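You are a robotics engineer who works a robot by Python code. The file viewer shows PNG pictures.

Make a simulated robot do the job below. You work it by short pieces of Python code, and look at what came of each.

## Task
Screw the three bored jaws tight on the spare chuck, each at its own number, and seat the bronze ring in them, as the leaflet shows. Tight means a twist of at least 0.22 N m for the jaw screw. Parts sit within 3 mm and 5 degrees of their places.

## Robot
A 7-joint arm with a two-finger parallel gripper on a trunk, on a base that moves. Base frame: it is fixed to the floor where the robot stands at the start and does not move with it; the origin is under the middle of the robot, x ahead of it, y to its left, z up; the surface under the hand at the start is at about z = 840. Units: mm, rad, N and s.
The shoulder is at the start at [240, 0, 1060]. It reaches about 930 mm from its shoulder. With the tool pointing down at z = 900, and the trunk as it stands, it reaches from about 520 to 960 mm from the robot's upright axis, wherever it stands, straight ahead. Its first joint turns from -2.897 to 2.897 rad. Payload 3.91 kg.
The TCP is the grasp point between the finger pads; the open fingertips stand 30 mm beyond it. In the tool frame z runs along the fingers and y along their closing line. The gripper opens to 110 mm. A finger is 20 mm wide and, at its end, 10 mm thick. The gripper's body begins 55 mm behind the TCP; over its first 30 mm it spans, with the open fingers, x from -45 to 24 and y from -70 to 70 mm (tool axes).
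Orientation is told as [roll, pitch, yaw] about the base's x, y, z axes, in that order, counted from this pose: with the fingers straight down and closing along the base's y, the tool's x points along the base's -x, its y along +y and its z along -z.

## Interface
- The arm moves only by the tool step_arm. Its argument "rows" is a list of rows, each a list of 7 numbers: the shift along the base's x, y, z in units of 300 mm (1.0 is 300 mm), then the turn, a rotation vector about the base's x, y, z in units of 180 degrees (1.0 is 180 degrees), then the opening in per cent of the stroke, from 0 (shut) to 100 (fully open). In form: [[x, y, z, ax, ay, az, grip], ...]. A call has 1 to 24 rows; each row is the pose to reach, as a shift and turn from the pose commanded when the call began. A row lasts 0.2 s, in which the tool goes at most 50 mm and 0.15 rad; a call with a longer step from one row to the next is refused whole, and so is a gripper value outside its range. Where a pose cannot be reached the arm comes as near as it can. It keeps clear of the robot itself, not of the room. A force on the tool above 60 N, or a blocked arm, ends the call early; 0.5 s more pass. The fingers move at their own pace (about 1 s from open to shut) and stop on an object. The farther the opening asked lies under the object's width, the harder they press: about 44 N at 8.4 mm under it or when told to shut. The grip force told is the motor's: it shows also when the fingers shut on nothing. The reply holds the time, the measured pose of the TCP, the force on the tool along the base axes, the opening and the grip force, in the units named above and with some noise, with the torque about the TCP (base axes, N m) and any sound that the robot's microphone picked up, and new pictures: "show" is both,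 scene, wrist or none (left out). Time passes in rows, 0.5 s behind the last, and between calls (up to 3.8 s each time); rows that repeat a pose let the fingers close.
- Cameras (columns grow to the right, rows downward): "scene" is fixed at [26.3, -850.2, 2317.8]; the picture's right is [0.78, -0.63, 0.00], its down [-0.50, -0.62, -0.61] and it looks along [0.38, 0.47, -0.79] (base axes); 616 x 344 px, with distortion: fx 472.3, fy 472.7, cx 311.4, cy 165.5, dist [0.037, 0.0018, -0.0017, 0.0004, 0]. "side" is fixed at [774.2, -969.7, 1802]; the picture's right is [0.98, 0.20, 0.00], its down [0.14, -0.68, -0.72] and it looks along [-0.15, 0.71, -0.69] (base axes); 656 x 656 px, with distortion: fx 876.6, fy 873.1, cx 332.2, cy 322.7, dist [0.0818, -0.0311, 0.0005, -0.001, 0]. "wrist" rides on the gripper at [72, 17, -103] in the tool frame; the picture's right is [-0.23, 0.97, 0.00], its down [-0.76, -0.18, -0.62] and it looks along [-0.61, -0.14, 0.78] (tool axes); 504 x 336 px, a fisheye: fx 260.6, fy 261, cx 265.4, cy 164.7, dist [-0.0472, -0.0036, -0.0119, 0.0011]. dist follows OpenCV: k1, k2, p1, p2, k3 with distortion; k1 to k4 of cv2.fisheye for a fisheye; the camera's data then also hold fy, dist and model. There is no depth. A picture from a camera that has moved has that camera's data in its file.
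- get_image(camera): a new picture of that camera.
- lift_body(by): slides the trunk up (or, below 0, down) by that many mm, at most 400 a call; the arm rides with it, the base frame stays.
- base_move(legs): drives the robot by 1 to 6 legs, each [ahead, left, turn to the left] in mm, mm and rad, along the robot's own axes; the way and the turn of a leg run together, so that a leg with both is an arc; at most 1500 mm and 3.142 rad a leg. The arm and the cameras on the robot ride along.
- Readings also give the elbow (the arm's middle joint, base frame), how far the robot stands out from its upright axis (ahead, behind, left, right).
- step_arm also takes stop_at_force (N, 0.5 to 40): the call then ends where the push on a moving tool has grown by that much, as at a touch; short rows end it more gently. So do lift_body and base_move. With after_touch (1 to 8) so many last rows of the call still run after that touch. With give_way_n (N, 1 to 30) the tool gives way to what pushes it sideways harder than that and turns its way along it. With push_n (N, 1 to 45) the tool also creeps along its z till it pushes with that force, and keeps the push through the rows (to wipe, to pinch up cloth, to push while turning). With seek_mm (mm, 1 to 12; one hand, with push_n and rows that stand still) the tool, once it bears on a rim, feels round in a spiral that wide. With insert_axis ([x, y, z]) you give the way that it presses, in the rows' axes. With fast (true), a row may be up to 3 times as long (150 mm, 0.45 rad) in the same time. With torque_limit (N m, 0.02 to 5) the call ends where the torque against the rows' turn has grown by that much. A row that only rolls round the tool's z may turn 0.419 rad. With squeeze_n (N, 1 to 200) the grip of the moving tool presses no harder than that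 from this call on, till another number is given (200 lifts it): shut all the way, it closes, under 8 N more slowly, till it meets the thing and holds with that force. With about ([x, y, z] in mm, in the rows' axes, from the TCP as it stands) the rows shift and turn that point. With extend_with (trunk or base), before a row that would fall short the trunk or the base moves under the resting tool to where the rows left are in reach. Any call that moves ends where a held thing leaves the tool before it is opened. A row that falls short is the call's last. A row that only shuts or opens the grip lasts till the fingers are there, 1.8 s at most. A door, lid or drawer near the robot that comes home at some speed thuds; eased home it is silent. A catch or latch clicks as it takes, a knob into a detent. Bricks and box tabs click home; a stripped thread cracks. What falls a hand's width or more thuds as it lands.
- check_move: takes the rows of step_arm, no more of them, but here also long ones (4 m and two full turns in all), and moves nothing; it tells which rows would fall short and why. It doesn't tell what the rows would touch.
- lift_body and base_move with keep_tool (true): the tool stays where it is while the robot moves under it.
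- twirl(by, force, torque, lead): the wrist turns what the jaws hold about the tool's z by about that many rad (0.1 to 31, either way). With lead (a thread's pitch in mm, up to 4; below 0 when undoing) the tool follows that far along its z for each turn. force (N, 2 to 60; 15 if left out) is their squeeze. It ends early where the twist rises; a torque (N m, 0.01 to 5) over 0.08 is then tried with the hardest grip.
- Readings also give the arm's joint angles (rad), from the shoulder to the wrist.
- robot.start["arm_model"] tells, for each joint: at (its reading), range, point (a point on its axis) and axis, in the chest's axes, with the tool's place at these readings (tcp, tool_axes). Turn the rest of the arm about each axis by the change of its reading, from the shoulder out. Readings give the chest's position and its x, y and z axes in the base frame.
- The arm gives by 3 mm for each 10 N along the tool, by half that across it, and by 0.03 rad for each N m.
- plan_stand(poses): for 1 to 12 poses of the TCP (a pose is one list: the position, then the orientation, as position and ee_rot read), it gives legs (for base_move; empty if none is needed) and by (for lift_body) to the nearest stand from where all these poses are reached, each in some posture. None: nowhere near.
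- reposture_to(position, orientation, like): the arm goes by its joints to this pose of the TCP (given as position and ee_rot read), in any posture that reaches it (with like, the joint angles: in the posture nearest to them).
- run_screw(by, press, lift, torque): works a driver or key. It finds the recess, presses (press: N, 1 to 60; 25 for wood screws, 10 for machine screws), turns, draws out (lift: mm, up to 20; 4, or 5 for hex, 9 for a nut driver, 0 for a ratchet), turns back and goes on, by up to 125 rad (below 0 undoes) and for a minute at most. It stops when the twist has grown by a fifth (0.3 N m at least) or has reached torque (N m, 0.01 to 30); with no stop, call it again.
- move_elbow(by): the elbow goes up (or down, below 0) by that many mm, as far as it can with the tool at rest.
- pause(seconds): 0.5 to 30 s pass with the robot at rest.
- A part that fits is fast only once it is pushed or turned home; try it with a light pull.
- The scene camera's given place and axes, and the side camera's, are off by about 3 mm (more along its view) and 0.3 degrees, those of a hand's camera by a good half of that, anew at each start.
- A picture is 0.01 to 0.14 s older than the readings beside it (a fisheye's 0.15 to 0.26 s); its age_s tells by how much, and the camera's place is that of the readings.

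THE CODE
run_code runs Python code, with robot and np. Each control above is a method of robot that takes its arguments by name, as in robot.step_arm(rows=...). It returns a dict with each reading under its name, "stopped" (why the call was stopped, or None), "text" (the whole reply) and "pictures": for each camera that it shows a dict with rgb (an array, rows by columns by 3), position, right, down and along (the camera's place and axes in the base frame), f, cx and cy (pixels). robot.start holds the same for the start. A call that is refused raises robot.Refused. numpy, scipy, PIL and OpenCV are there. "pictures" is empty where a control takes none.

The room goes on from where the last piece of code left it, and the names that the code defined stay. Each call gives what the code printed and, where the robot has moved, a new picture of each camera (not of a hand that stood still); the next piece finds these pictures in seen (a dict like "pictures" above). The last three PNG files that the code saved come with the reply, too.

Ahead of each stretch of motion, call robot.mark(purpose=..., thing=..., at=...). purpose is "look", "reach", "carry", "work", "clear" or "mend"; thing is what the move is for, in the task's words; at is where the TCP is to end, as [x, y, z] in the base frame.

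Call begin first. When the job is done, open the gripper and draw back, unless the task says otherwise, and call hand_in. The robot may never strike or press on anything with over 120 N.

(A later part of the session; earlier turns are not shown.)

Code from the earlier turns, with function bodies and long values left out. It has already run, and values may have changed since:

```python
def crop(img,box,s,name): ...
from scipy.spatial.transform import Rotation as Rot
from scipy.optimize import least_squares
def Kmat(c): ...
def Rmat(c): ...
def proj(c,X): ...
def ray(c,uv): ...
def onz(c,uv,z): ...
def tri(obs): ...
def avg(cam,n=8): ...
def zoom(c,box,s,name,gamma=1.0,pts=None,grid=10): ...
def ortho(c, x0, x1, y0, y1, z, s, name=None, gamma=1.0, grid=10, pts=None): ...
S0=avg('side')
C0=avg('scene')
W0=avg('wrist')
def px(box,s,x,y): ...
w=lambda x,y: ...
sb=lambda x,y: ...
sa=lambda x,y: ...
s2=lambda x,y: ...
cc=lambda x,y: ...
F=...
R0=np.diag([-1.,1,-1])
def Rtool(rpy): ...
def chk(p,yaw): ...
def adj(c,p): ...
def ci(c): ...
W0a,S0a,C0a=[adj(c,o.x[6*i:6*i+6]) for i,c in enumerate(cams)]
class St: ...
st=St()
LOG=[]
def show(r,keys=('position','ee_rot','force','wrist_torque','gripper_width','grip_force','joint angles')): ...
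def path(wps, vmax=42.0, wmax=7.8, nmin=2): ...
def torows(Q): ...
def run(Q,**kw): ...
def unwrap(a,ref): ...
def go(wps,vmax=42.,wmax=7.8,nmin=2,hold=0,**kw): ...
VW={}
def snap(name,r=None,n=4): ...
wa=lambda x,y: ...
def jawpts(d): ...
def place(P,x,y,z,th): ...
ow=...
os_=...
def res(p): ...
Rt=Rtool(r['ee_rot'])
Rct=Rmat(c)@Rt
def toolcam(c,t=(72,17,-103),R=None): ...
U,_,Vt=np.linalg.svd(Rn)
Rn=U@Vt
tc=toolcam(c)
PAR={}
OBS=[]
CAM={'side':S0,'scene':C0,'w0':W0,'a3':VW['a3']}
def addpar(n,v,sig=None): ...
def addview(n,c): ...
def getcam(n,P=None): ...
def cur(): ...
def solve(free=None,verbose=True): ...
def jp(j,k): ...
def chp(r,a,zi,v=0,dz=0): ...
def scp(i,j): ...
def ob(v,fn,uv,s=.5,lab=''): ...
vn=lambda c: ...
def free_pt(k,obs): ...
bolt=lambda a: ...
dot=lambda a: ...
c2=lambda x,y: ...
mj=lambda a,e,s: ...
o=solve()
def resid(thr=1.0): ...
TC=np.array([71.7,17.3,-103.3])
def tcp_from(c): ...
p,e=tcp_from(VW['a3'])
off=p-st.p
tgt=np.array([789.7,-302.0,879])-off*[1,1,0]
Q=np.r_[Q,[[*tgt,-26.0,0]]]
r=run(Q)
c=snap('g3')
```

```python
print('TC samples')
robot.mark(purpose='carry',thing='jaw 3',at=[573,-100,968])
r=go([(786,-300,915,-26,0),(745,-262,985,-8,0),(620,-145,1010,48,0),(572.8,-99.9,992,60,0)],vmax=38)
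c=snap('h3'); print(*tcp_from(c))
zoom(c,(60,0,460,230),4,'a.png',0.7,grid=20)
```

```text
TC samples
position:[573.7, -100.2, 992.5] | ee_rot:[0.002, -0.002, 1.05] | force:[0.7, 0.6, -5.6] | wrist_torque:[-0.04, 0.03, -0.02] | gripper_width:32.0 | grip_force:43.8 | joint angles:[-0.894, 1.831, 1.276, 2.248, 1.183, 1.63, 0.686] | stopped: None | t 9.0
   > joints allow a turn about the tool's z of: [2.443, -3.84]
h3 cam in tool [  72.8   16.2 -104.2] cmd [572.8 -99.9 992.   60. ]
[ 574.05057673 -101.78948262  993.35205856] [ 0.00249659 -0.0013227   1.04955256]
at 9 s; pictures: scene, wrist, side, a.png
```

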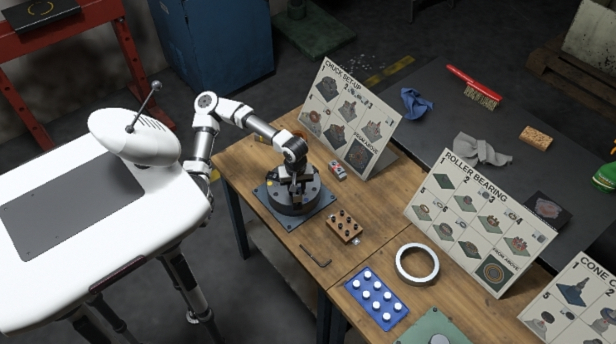

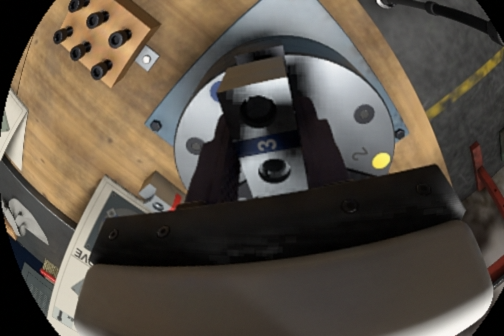

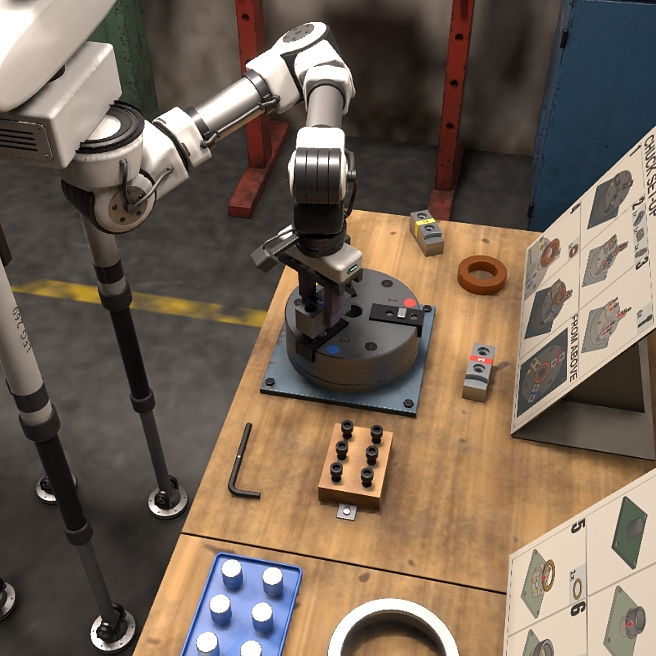

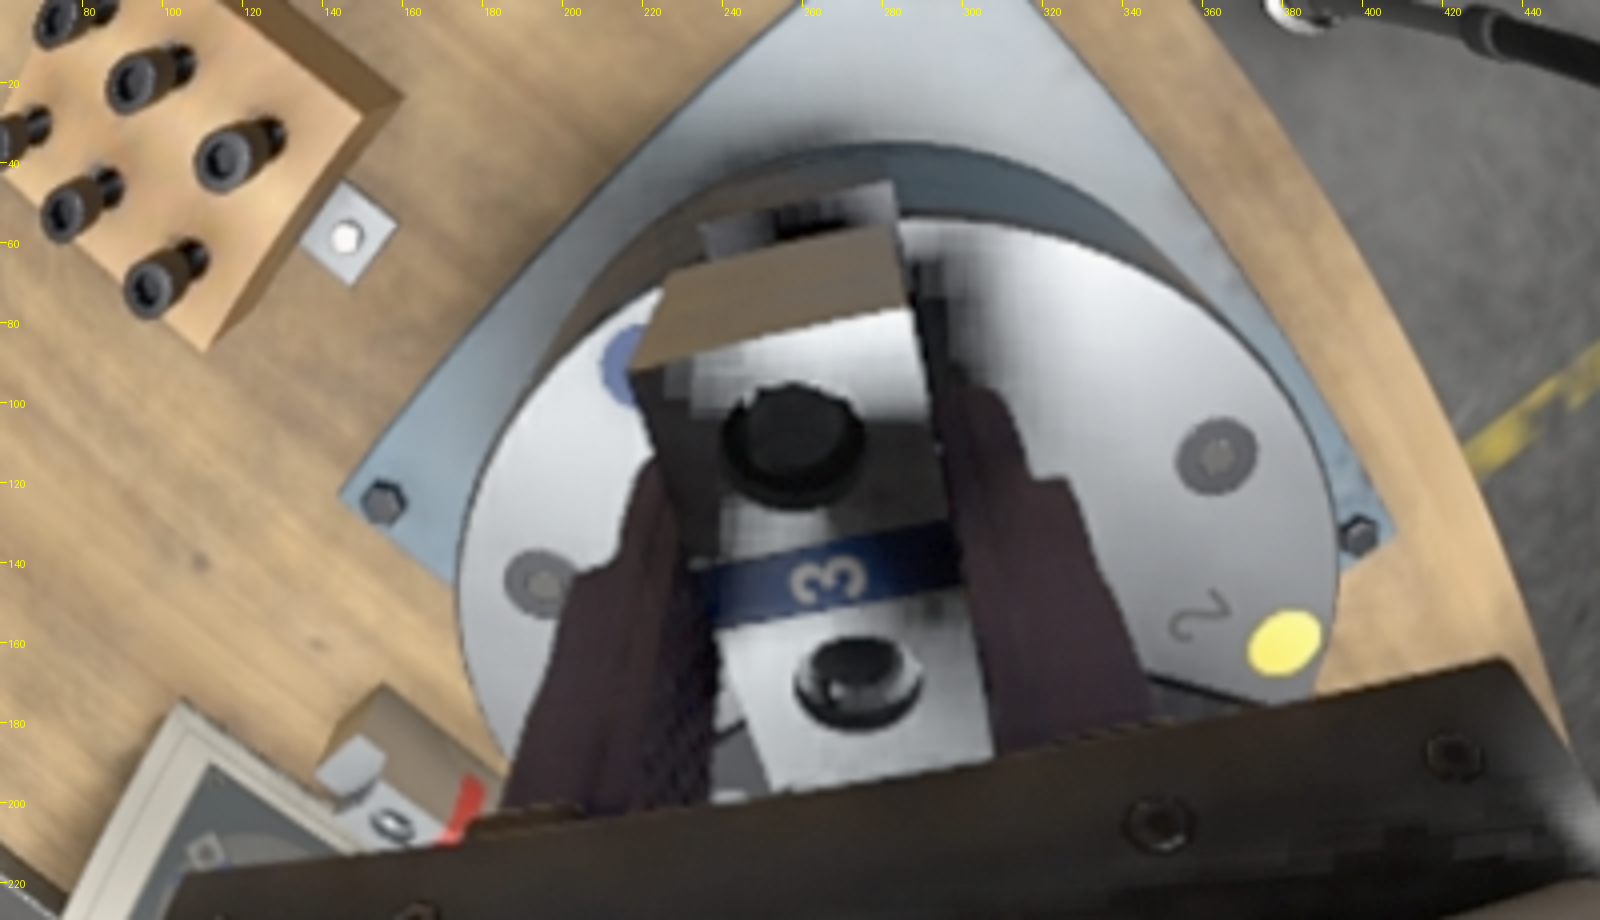

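```python
from scipy.ndimage import map_coordinates, gaussian_filter1d
def fused(c):
    p,e=tcp_from(c); pp=(p+c['tcp']+c['cmd'][:3]*1+np.array([.5,0,.4]))/3; ee=(e+c['rpy'])/2
    ee[2]=(e[2]+unwrap(np.degrees(c['rpy'][2]),np.degrees(e[2]))*np.pi/180+np.radians(unwrap(c['cmd'][3],np.degrees(e[2]))))/3
    Rt=Rtool(ee); d=dict(c); d['position']=pp+Rt@TC; d['right'],d['down'],d['along']=Rn@Rt.T; d['ptool']=pp; d['Rt']=Rt
    return d
def addview(n,c):
    CAM[n]=fused(c); addpar('v_'+n,np.zeros(6),[.5]*3+[.0015]*3)
CAM['tool']=toolcam(VW['a3'],TC)
PAR['v_w0'][2]=np.array([.7]*3+[.002]*3)
addview('a3',VW['a3']); addview('h3',VW['h3']); addview('g3',VW['g3'])
def solve(free=None,verbose=True):
    keys=[k for k in PAR if free is None or k in free]; idx=np.cumsum([0]+[len(PAR[k][0]) for k in keys])
    def unpack(x):
        P=cur(); P.update({k:x[idx[i]:idx[i+1]] for i,k in enumerate(keys)}); return P
    def res(x):
        P=unpack(x); cs={}; r=[]
        for vn,fn,uv,s,lab in OBS:
            if vn not in cs: cs[vn]=getcam(vn,P)
            e=proj(cs[vn],fn(P))-uv[...,:2]
            if uv.shape[-1]==4: e=(e*uv[:,2:]).sum(1)
            r.append((e/s).ravel())
        for k in keys:
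            if PAR[k][2] is not None: r.append((P[k]-PAR[k][1])/PAR[k][2])
        return np.concatenate(r)
    o=least_squares(res,np.concatenate([PAR[k][0] for k in keys]),loss='soft_l1',f_scale=1.5,x_scale='jac',max_nfev=12)
    P=unpack(o.x)
    sd=np.sqrt(np.diag(np.linalg.pinv(o.jac.T@o.jac)))
    for i,k in enumerate(keys):
        PAR[k][0]=P[k]
        if verbose and (not k.startswith(('v_','pt_')) or free): print(k,np.round(P[k],4 if k in('he','side','scene') or k[:2]=='v_' else 2),'+-',sd[idx[i]:idx[i+1]].round(4 if k in('he','side','scene') else 2))
    print('rms',o.fun.std().round(2)); return o
h=lambda x,y:px((60,0),4,x,y); g=lambda x,y:px((150,20),5,x,y)
ob('h3',bolt(180),h(1216,457),.3); ob('h3',bolt(300),h(543,584),.4); ob('h3',dot(120),h(1285,643),.3)
ob('h3',mj(240,1,1),h(699,225)); ob('h3',mj(240,1,-1),h(893,181))
ob('h3',lambda P:P['pt_hexFR'],h(383,500)); ob('h3',lambda P:P['pt_plateFR'],h(339,494))
for (i,j),p in {(-1,1):(222,163),(1,1):(148,291),(-1,0):(132,86),(1,0):(63,216)}.items(): ob('h3',scp(i,j),h(*p),.6,'sc')
free_pt('hexBL',[('h3',h(1358,537)),('w0',w(1019,115)),('scene',c2(88,603))])
# jaw in hand: pose in tool frame (x, y, z of bottom centre, pitch, yaw, roll)
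def inh(n,k):
    def f(P):
        q=P[n]; X=np.array(jawpts(P['jd'])[k] if isinstance(k,str) else k(P),float).reshape(-1,3)*[1,-1,-1]
        return X@Rot.from_euler('yzx',q[3:6],degrees=True).as_matrix().T+q[:3]
    return f
addpar('H3g',[0,0,43,0,0,0],[10,.3,10,.3,.5,.3]); addpar('H3',[0,0,43,0,0,0],[10,.3,10,3,.5,.3])
for k,p in {'To+':(328,365),'To-':(688,288),'Bo+':(386,243),'Bo-':(659,180),'So+':(415,609),'So-':(743,545),'Si+':(446,692),'Si-':(752,634)}.items(): ob('tool',inh('H3g',k),g(*p),.5,'g3'+k)
for k,p in {'To+':(631,372),'To-':(911,308),'Bo+':(668,273),'Bo-':(884,226),'Si+':(718,630),'Si-':(962,584),'So-':(953,518)}.items(): ob('tool',inh('H3',k),h(*p),.5,'h3'+k)
import time; t=time.time(); o=solve(); print(time.time()-t); resid()
zoom(VW['h3'],(200,30,330,200),7,'a.png',0.55,grid=10,pts=[proj(getcam('tool'),inh('H3',k)(cur()))[0] for k in jawpts(PAR['jd'][0])]+[proj(getcam('h3'),mj(240,1,s)(cur()))[0] for s in(1,-1)])
```

```text
he [-1.2669  0.6794  0.5075  0.003  -0.0011  0.0004] +- [0.3713 0.5304 1.259  0.0024 0.0022 0.0019]
side [ 1.0974 -0.064  -1.9252  0.      0.0019 -0.0004] +- [2.3627 2.279  2.7621 0.0018 0.002  0.0021]
scene [ 0.1729 -0.1352  0.3407  0.0001 -0.0034  0.0032] +- [2.8272 2.7946 3.7381 0.0017 0.0017 0.0027]
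tab [837.25] +- [1.58]
jd [32.34 37.19 32.35 48.22 34.85  9.63  5.16] +- [0.22 0.46 0.26 0.35 0.4  0.46 0.11]
J3 [ 788.07 -301.65  153.95] +- [0.79 0.61 0.24]
J1 [803.47 -53.43  85.7 ] +- [1.01 1.   0.42]
J2 [680.64 261.62 118.78] +- [1.3  1.97 0.52]
ch [607.92 -37.69  -0.13 922.89 926.8 ] +- [0.73 0.81 0.15 1.54 1.56]
scr [ 657.68 -262.84   -0.15  889.44   20.09   35.97] +- [0.66 0.68 0.3  1.53 0.17 0.24]
fin [ 9.28 33.49 30.02] +- [0.28 0.39 0.49]
cd [79.98 86.78 22.61] +- [0.27 0.31 0.18]
md [ 27.15 104.79  16.09] +- [0.34 0.37 0.2 ]
H3g [ 0.49  0.01 40.86  0.03  0.15  0.07] +- [0.73 0.22 1.43 0.25 0.25 0.24]
H3 [ 0.1  -0.1  42.17  0.26  0.3   0.32] +- [0.76 0.23 1.47 0.48 0.27 0.3 ]
rms 0.56
13.949607610702515
tool h3Bo- [[ 1.3 -0.3]]
at 9 s; pictures: a.png
```

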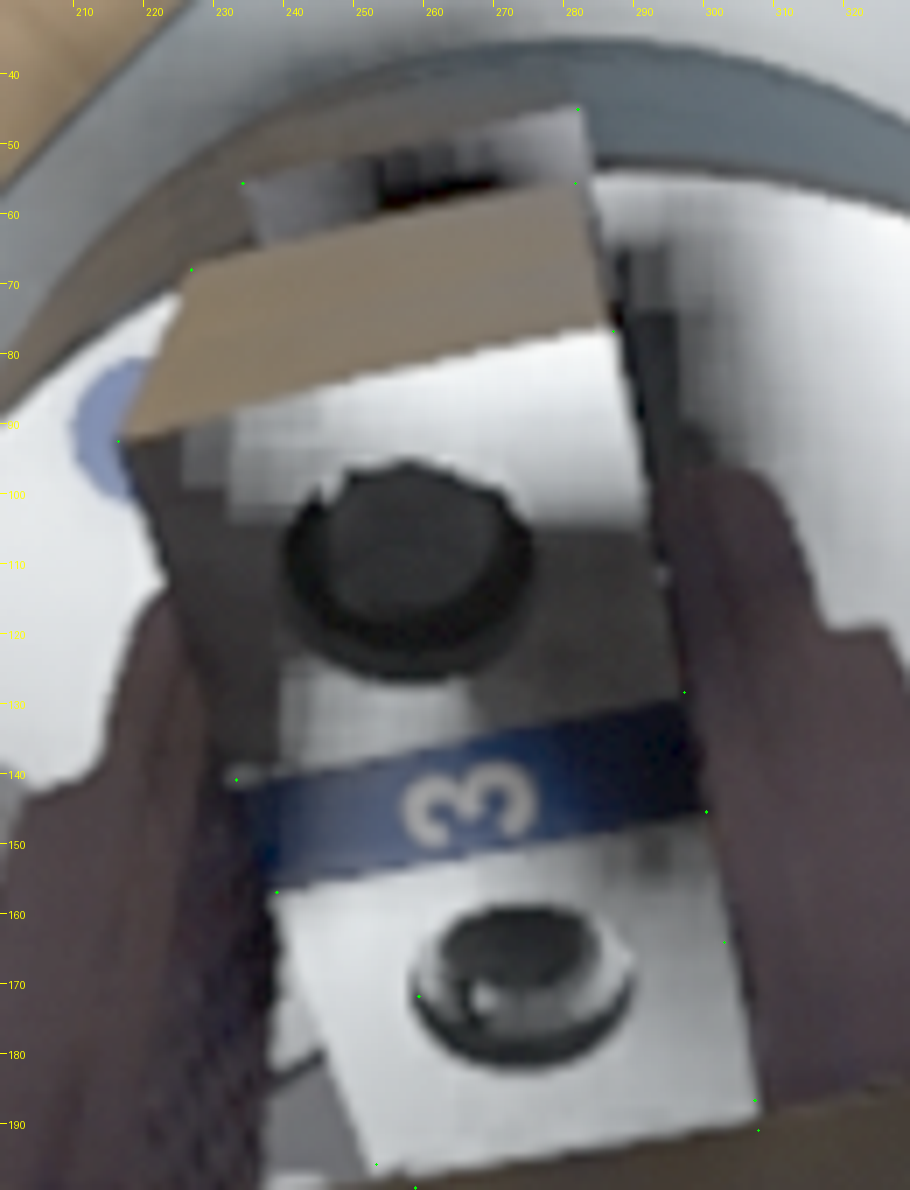

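```python
def toolpose(n):
    c=getcam(n); tc=getcam('tool'); Rt=Rmat(c).T@Rmat(tc); return c['position']-Rt@tc['position'],Rt
p,Rt=toolpose('h3'); print(p,Rot.from_matrix(Rt@R0).as_euler('xyz',degrees=True))
P=cur()
jb=p+Rt@inh('H3',lambda P:[0,0,0])(P)[0]; key=chp(72.5,240,4)(P)[0]; print('jaw bottom',jb,'key',key,key-jb)
ju=Rt@(inh('H3',lambda P:[1,0,0])(P)[0]-inh('H3',lambda P:[0,0,0])(P)[0]); print(np.degrees(np.arctan2(ju[1],ju[0]))%360,ju)
sd=getcam('side')
for nm,uv in[('in1',sb(807,441)),('out1',sb(953,462)),('in2',sb(515,267)),('in3',sb(437,521)),('out3',sb(334,601))]:
    x=onz(sd,uv,P['ch'][4])[0]; d=x[:2]-P['ch'][:2]; print(nm,np.hypot(*d).round(1),np.degrees(np.arctan2(d[1],d[0])).round(1))
ortho(sd,660,720,-62,-10,P['ch'][4],16,'a.png',0.7,grid=5)
S2=avg('side'); zoom(S2,(280,270,370,370),9,'b.png',0.5)
```

```text
[ 573.70254546 -100.58754043  992.74265868] [ 0.13020076 -0.11185797 60.08226689]
jaw bottom [ 573.6984283  -100.60237784  950.57101698] key [ 571.53032982 -100.3950727   926.79742541] [ -2.16809848   0.20730514 -23.77359157]
239.77868839647414 [-0.5033398  -0.86408491  0.00251312]
in1 55.1 -0.7
out1 90.9 -0.5
in2 55.4 119.7
in3 54.0 -120.3
out3 90.5 -120.1
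at 9 s; pictures: a.png, b.png
```

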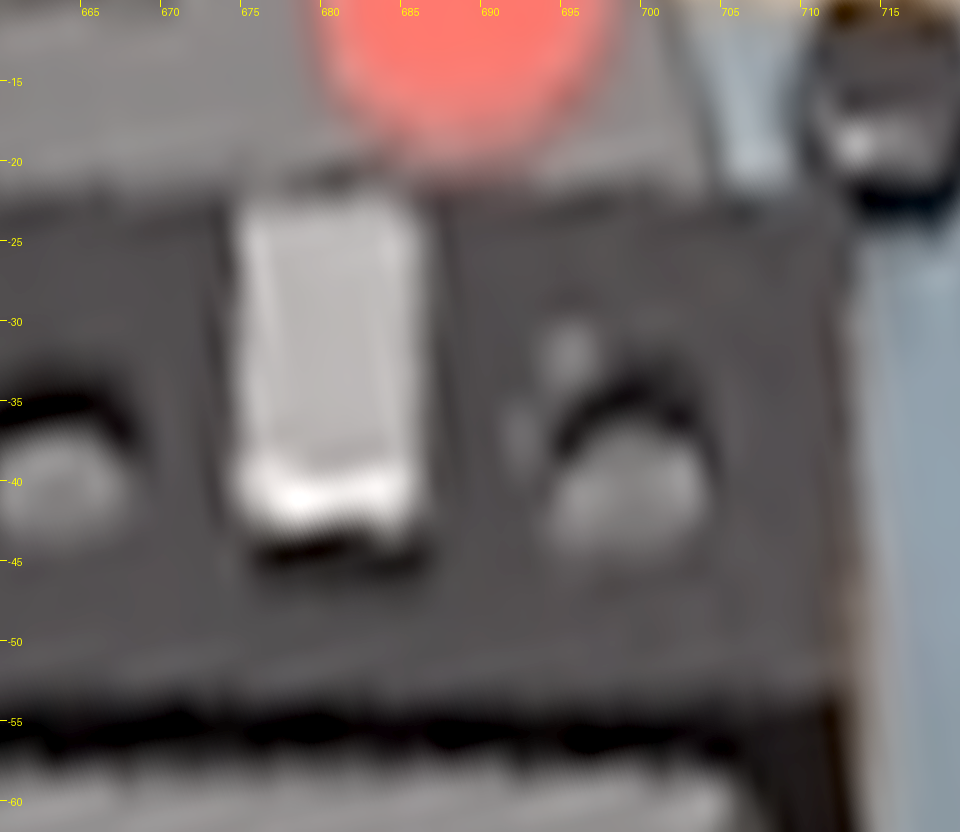

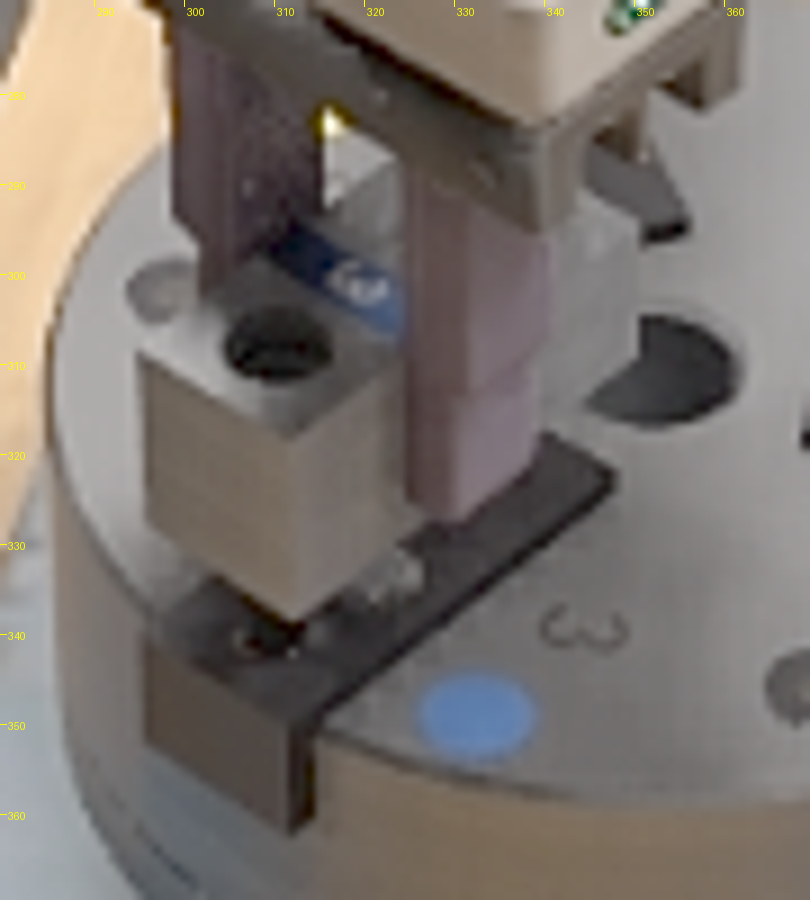

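```python
x,y=st.p[0]-2.25,st.p[1]+0.1
Q=[[st.p[0]-1.4,y,988,60,0],[x,y,984,60,0],[x,y,980.5,60,0]]+[[x,y,z,60,0] for z in np.arange(978,965.5,-1.5)]
r=run(Q,stop_at_force=9)
c=snap('s3'); print(*tcp_from(c))
zoom(c,(190,20,340,200),6,'a.png',0.55,grid=10)
S2=avg('side'); zoom(S2,(280,280,370,380),9,'b.png',0.5)
```

```text
position:[571.5, -100.3, 968.4] | ee_rot:[0.0, 0.002, 1.05] | force:[2.3, -0.5, 2.5] | wrist_torque:[-0.24, 0.11, 0.03] | gripper_width:32.0 | grip_force:44.0 | joint angles:[-0.897, 1.803, 1.328, 2.281, 1.236, 1.595, 0.675] | stopped: None | t 11.6
   > joints allow a turn about the tool's z of: [2.443, -3.84]
s3 cam in tool [  71.5   18.5 -104.4] cmd [570.6 -99.8 966.   60. ]
[570.44894375 -99.73977311 969.31755793] [0.00137982 0.0036171  1.04856422]
at 12 s; pictures: scene, wrist, side, a.png, b.png
```

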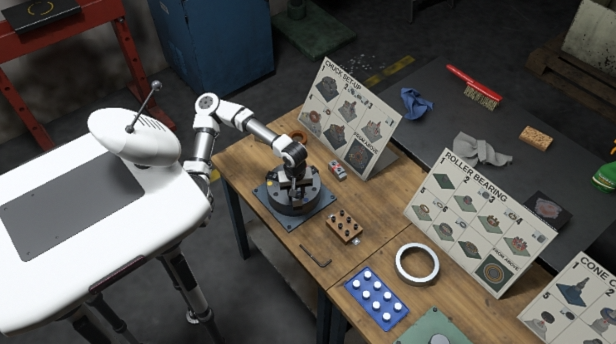

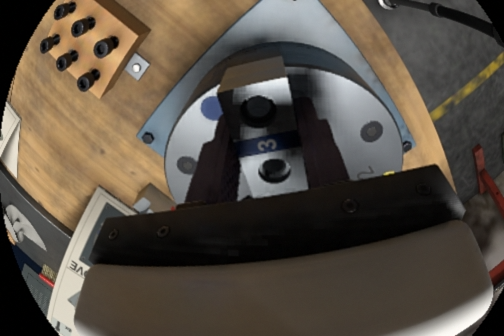

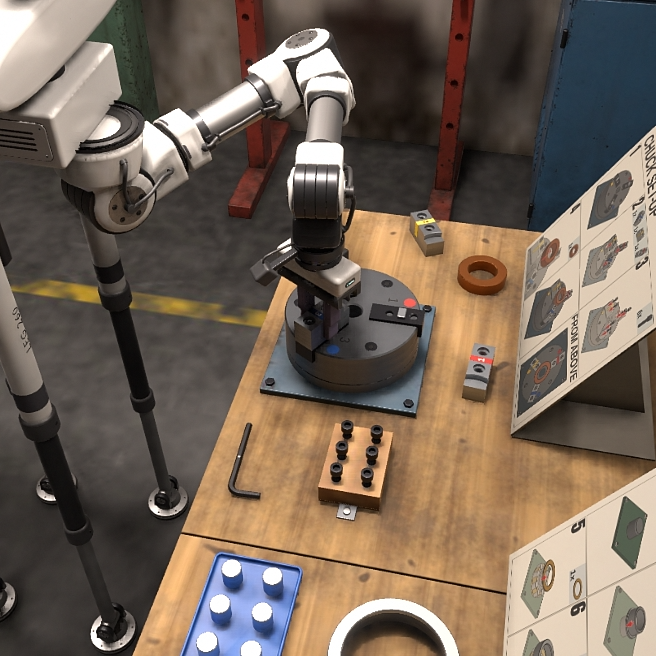

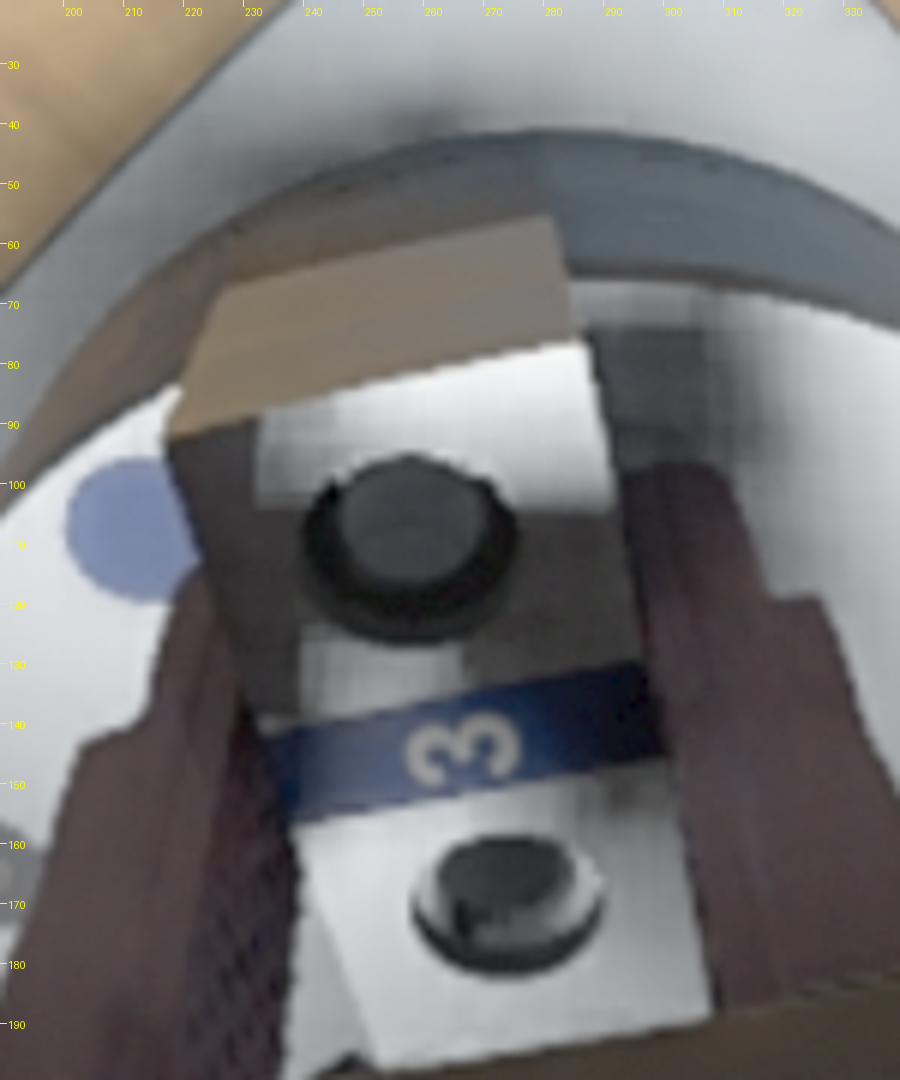

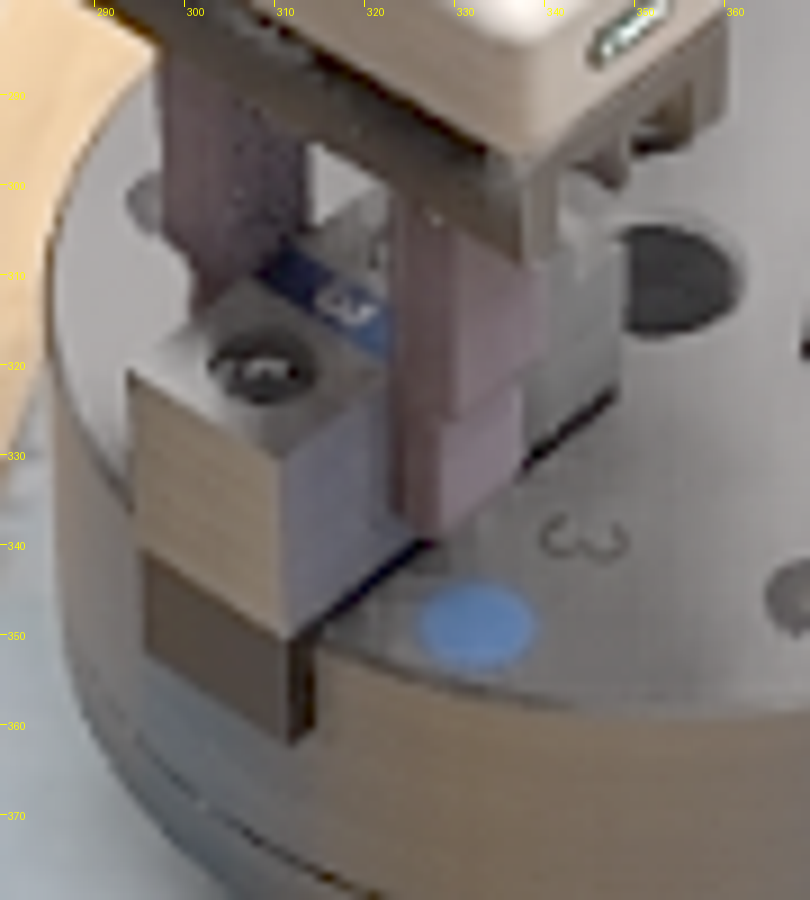

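```python
robot.mark(purpose='clear',thing='jaw 3',at=[571,-100,1010])
x,y=st.p[:2]
r=run([[x,y,967.5,60,0],[x,y,967.5,60,48]])
robot.mark(purpose='reach',thing='jaw 1',at=[803,-53,879])
r=go([(x,y,1003,60,50),(640,-88,1025,66,50),(770,-58,990,82,50),(803,-53.4,935,85.7,50)],vmax=38)
c=snap('a1'); print(*tcp_from(c))
zoom(c,(190,20,360,170),7,'a.png',0.8,grid=10)
zoom(c,(0,0,504,240),3,'b.png',0.8,grid=20)
S3=avg('side'); zoom(S3,(280,280,370,380),9,'c.png',0.6)
```

```text
position:[570.6, -99.4, 968.3] | ee_rot:[0.0, 0.002, 1.05] | force:[0.8, 0.0, 0.9] | wrist_torque:[-0.01, -0.01, 0.0] | gripper_width:52.9 | grip_force:0.0 | joint angles:[-0.901, 1.801, 1.328, 2.285, 1.237, 1.593, 0.675] | stopped: None | t 12.5
   > joints allow a turn about the tool's z of: [2.443, -3.84]
position:[804.6, -53.4, 934.3] | ee_rot:[0.0, -0.003, 1.494] | force:[0.5, -0.3, -0.2] | wrist_torque:[0.0, 0.01, 0.02] | gripper_width:54.9 | grip_force:0.1 | joint angles:[-0.672, 1.747, 1.557, 1.515, 1.396, 1.593, 0.805] | stopped: None | t 15.1
   > joints allow a turn about the tool's z of: [2.094, -3.84]
a1 cam in tool [  72.4   17.5 -103.2] cmd [803.  -53.4 935.   85.7]
[804.36580111 -54.32716865 934.07927789] [ 0.00134216 -0.00142677  1.49196784]
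at 15 s; pictures: scene, wrist, side, a.png, b.png, c.png
```

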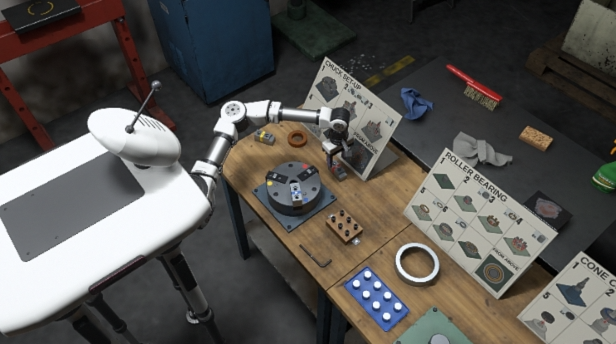

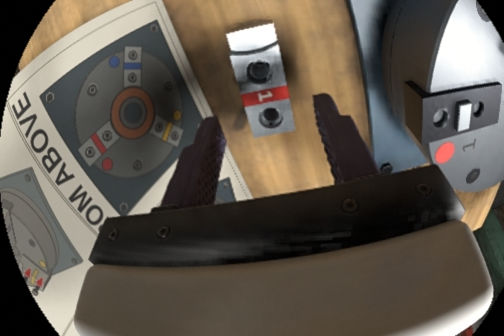

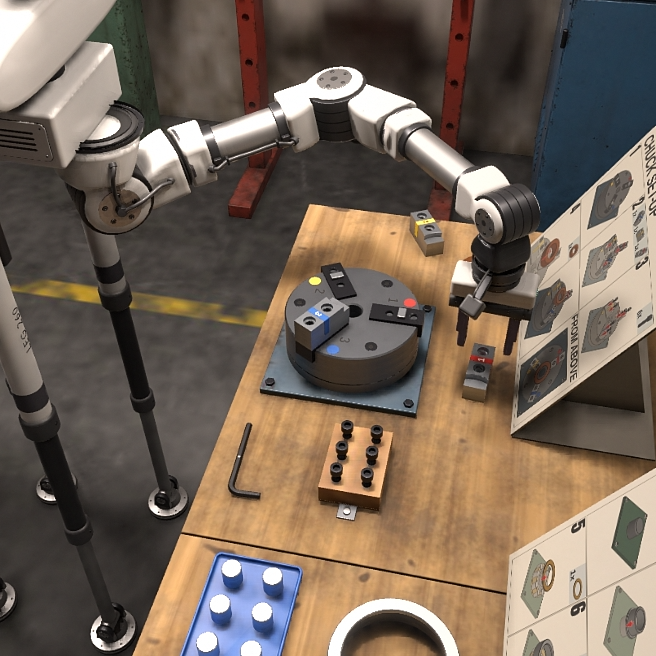

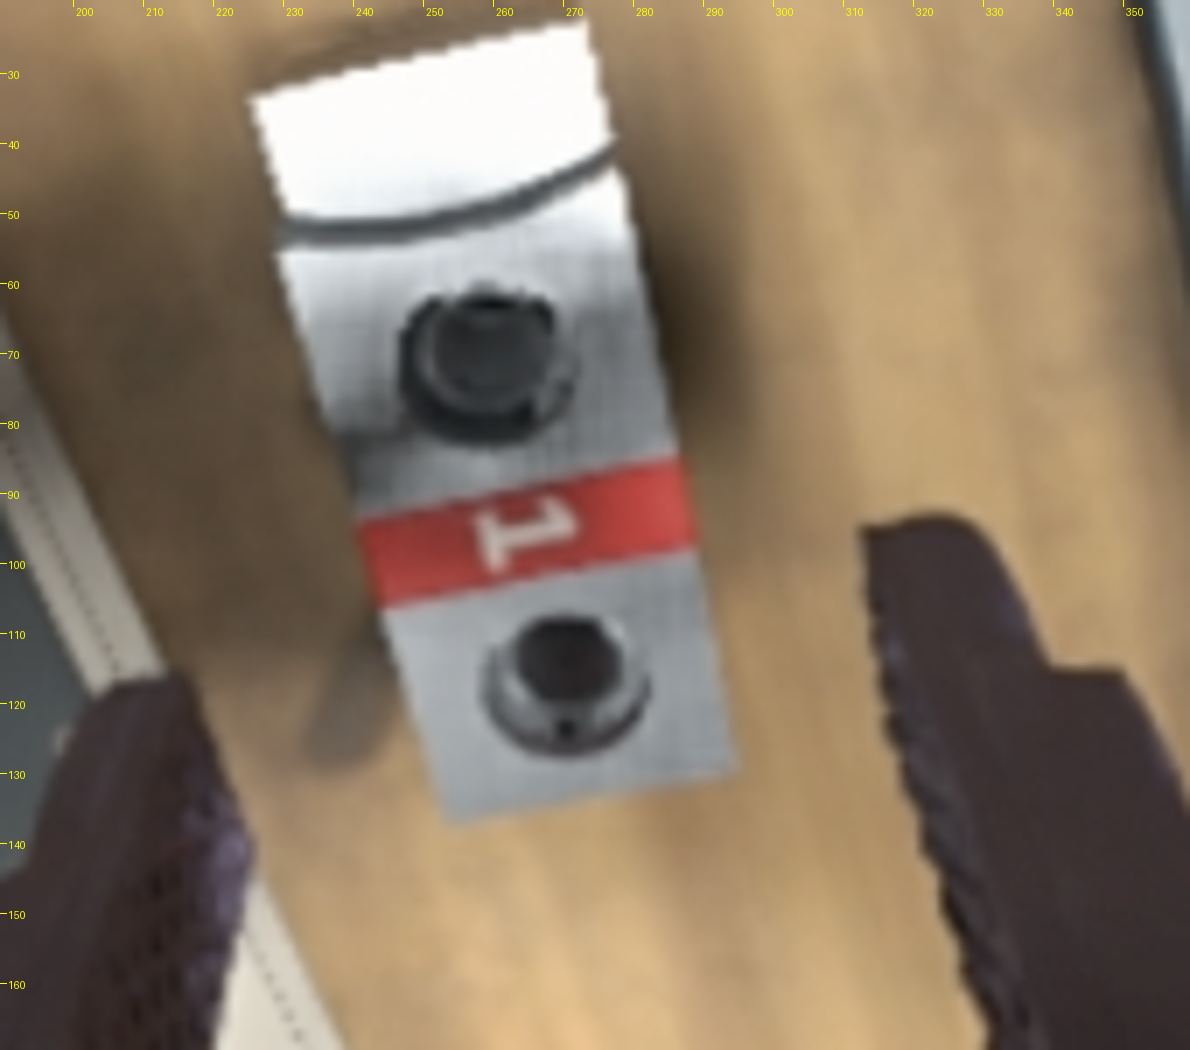

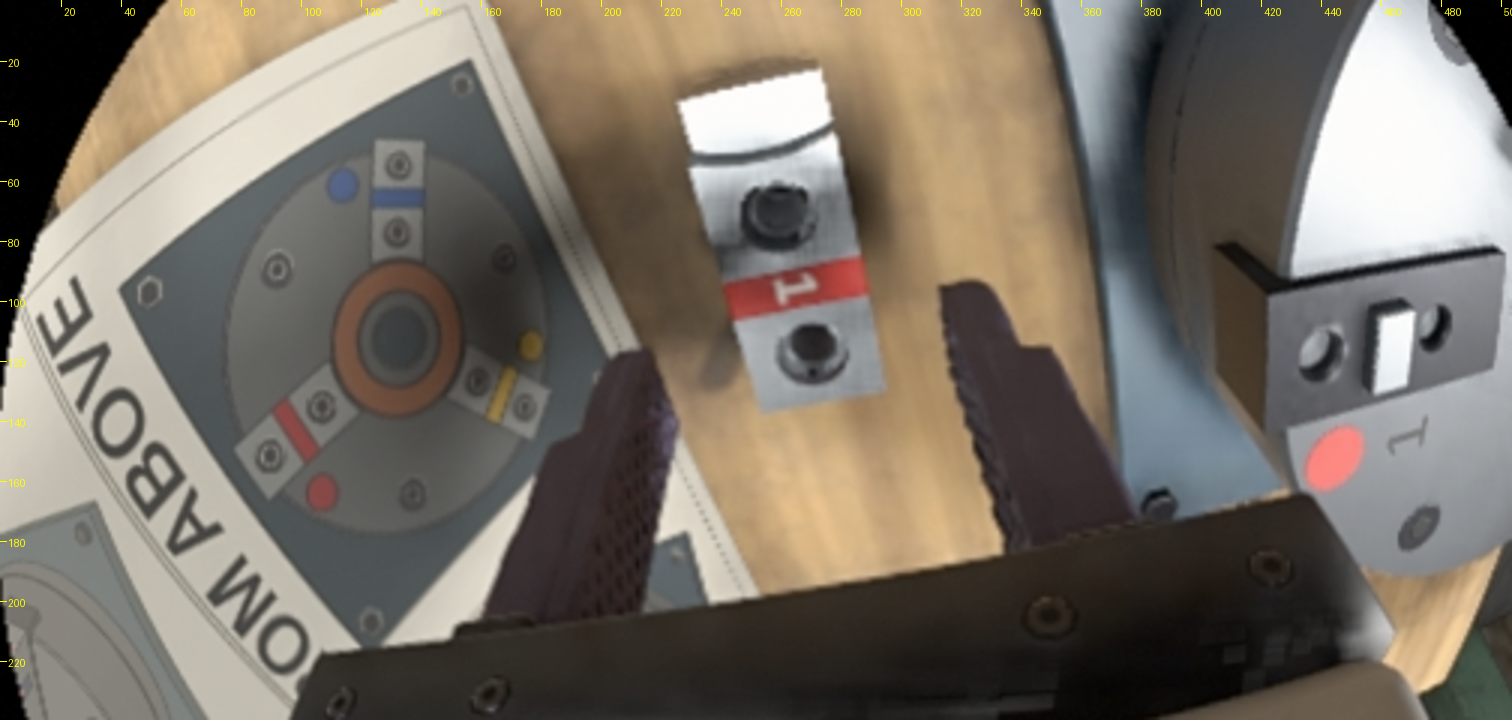

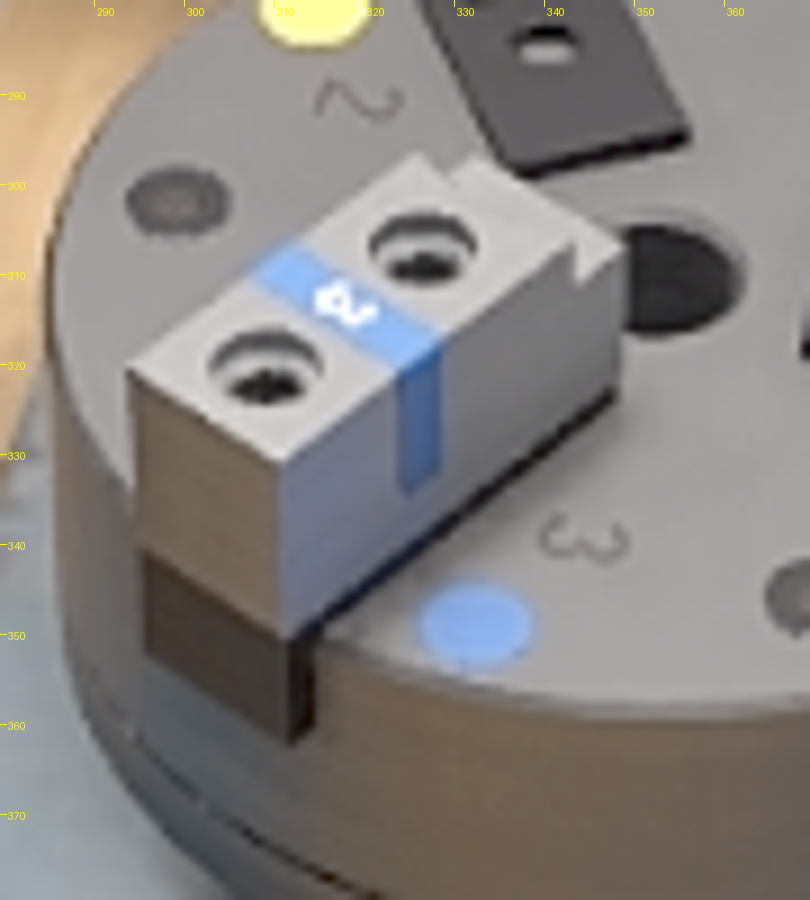

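```python
addview('a1',VW['a1'])
a=lambda x,y:px((190,20),7,x,y); b=lambda x,y:px((0,0),3,x,y)
for k,p in {'Pi-':(251,97),'Pi+':(587,22),'Ti-':(276,254),'Ti+':(620,169),'Si-':(357,522),'Si+':(680,455),'So-':(384,611),'So+':(700,548),'To-':(446,826),'To+':(740,771)}.items(): ob('a1',jp('J1',k),a(*p),.5,k)
ob('a1',dot(0),b(1334,457),.4,'d'); ob('a1',bolt(60),b(1419,528),.4,'b')
for e,s,p in[(1,-1,(1267,293)),(1,1,(1266,433)),(0,-1,(1503,252)),(0,1,(1494,369))]: ob('a1',mj(0,e,s),b(*p),.6,'m')
# seated jaw 3 in side view
addpar('K3',[571.5,-100.4,240])
def kp(j,k): return lambda P: place(jawpts(P['jd'])[k] if isinstance(k,str) else k(P),P[j][0],P[j][1],P['ch'][4],P[j][2])
s3=lambda x,y:px((280,280),9,x,y)
for k,p in {'To-':(125,368),'To+':(280,462),'So-':(246,276),'Si-':(291,240),'So+':(397,368),'Si+':(444,332),'Ti-':(419,149),'Ti+':(574,238),'Pi+':(627,243),'Bo+':(289,640),'Bo-':(141,547)}.items(): ob('side',kp('K3',k),s3(*p),.4,k)
o=solve(); resid()
p,Rt=toolpose('a1'); print(p,Rot.from_matrix(Rt@R0).as_euler('xyz',degrees=True)); print(chp(72.6,240,4)(cur()))
```

```text
he [-1.2149  0.7861  0.9524  0.0019 -0.0011 -0.0009] +- [0.3508 0.5085 1.0535 0.0022 0.002  0.0017]
side [ 0.9683  1.1325 -4.1886  0.0001  0.0012 -0.0024] +- [2.2239 2.301  2.5191 0.0018 0.0018 0.0019]
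scene [ 0.2175 -0.0317 -2.1957  0.0003 -0.0038  0.002 ] +- [2.835  2.7942 3.7674 0.0017 0.0017 0.0026]
tab [834.01] +- [1.33]
jd [32.58 37.94 32.48 48.5  34.93  9.81  5.2 ] +- [0.17 0.42 0.21 0.27 0.27 0.41 0.09]
J3 [ 788.88 -302.08  153.88] +- [0.59 0.54 0.24]
J1 [804.88 -52.98  85.11] +- [0.59 0.73 0.23]
J2 [682.17 263.46 118.65] +- [0.93 1.67 0.52]
ch [608.78 -37.04  -0.22 920.61 924.64] +- [0.5  0.66 0.13 1.22 1.24]
scr [ 658.23 -263.32   -0.25  887.56   20.15   36.07] +- [0.51 0.62 0.29 1.27 0.17 0.23]
fin [ 9.24 33.39 30.  ] +- [0.28 0.35 0.49]
cd [80.35 87.18 22.47] +- [0.23 0.28 0.16]
md [ 27.23 105.3   16.19] +- [0.33 0.31 0.15]
H3g [-0.22 -0.06 42.62 -0.01  0.17  0.05] +- [0.59 0.22 1.24 0.25 0.25 0.23]
H3 [-0.65 -0.17 43.91  0.13  0.32  0.28] +- [0.63 0.24 1.28 0.47 0.27 0.29]
K3 [571.37 -99.37 240.32] +- [0.54 0.81 0.42]
rms 0.65
tool h3Bo- [[ 1.2 -0.3]]
a1 Ti- [[-0. -1.]]
[804.01438283 -52.99739185 936.63745756] [ 0.08532764 -0.18965266 85.59959974]
[[572.2371138  -99.77577514 924.63842285]]
at 15 s; pictures: none, as the robot has not moved
```

```python
tgt=np.array([803.9,-53.4,879])
Q=path([(*tgt,85.2,45)],vmax=25)
Q=np.r_[Q,[[*tgt,85.2,0]]]
r=run(Q)
c=snap('g1')
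assert 30<r['gripper_width']<34
robot.mark(purpose='carry',thing='jaw 1',at=[681,-37,968])
r=go([(803,-53,915,85,0),(785,-50,980,65,0),(715,-41,1003,20,0),(680.5,-37.4,992,0,0)],vmax=38)
c=snap('h1'); print(*tcp_from(c))
zoom(c,(100,0,440,220),4,'a.png',0.7,grid=20)
zoom(c,(190,20,340,200),6,'b.png',0.6,grid=10)
```

```text
position:[803.8, -53.9, 880.5] | ee_rot:[-0.001, -0.003, 1.489] | force:[-1.4, 0.3, 0.5] | wrist_torque:[0.01, -0.01, -0.05] | gripper_width:32.4 | grip_force:44.5 | joint angles:[-0.672, 1.679, 1.627, 1.536, 1.461, 1.52, 0.794] | stopped: None | t 17.2
   > joints allow a turn about the tool's z of: [2.094, -3.84]
g1 cam in tool [  72.3   15.2 -102.6] cmd [803.9 -53.4 879.   85.2]
position:[681.4, -36.2, 992.4] | ee_rot:[-0.003, -0.001, 0.002] | force:[0.1, 0.2, -5.8] | wrist_torque:[-0.03, -0.06, -0.01] | gripper_width:32.4 | grip_force:44.1 | joint angles:[-0.922, 1.768, 1.34, 1.948, 1.299, 1.703, 2.072] | stopped: None | t 20.7
   > joints allow a turn about the tool's z of: [0.873, -5.236]
h1 cam in tool [  72.2   16.5 -102.8] cmd [680.5 -37.4 992.    0. ]
[680.97975377 -36.86097825 991.93524133] [-0.00266241 -0.00123761  0.00297809]
at 21 s; pictures: scene, wrist, side, a.png, b.png
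```

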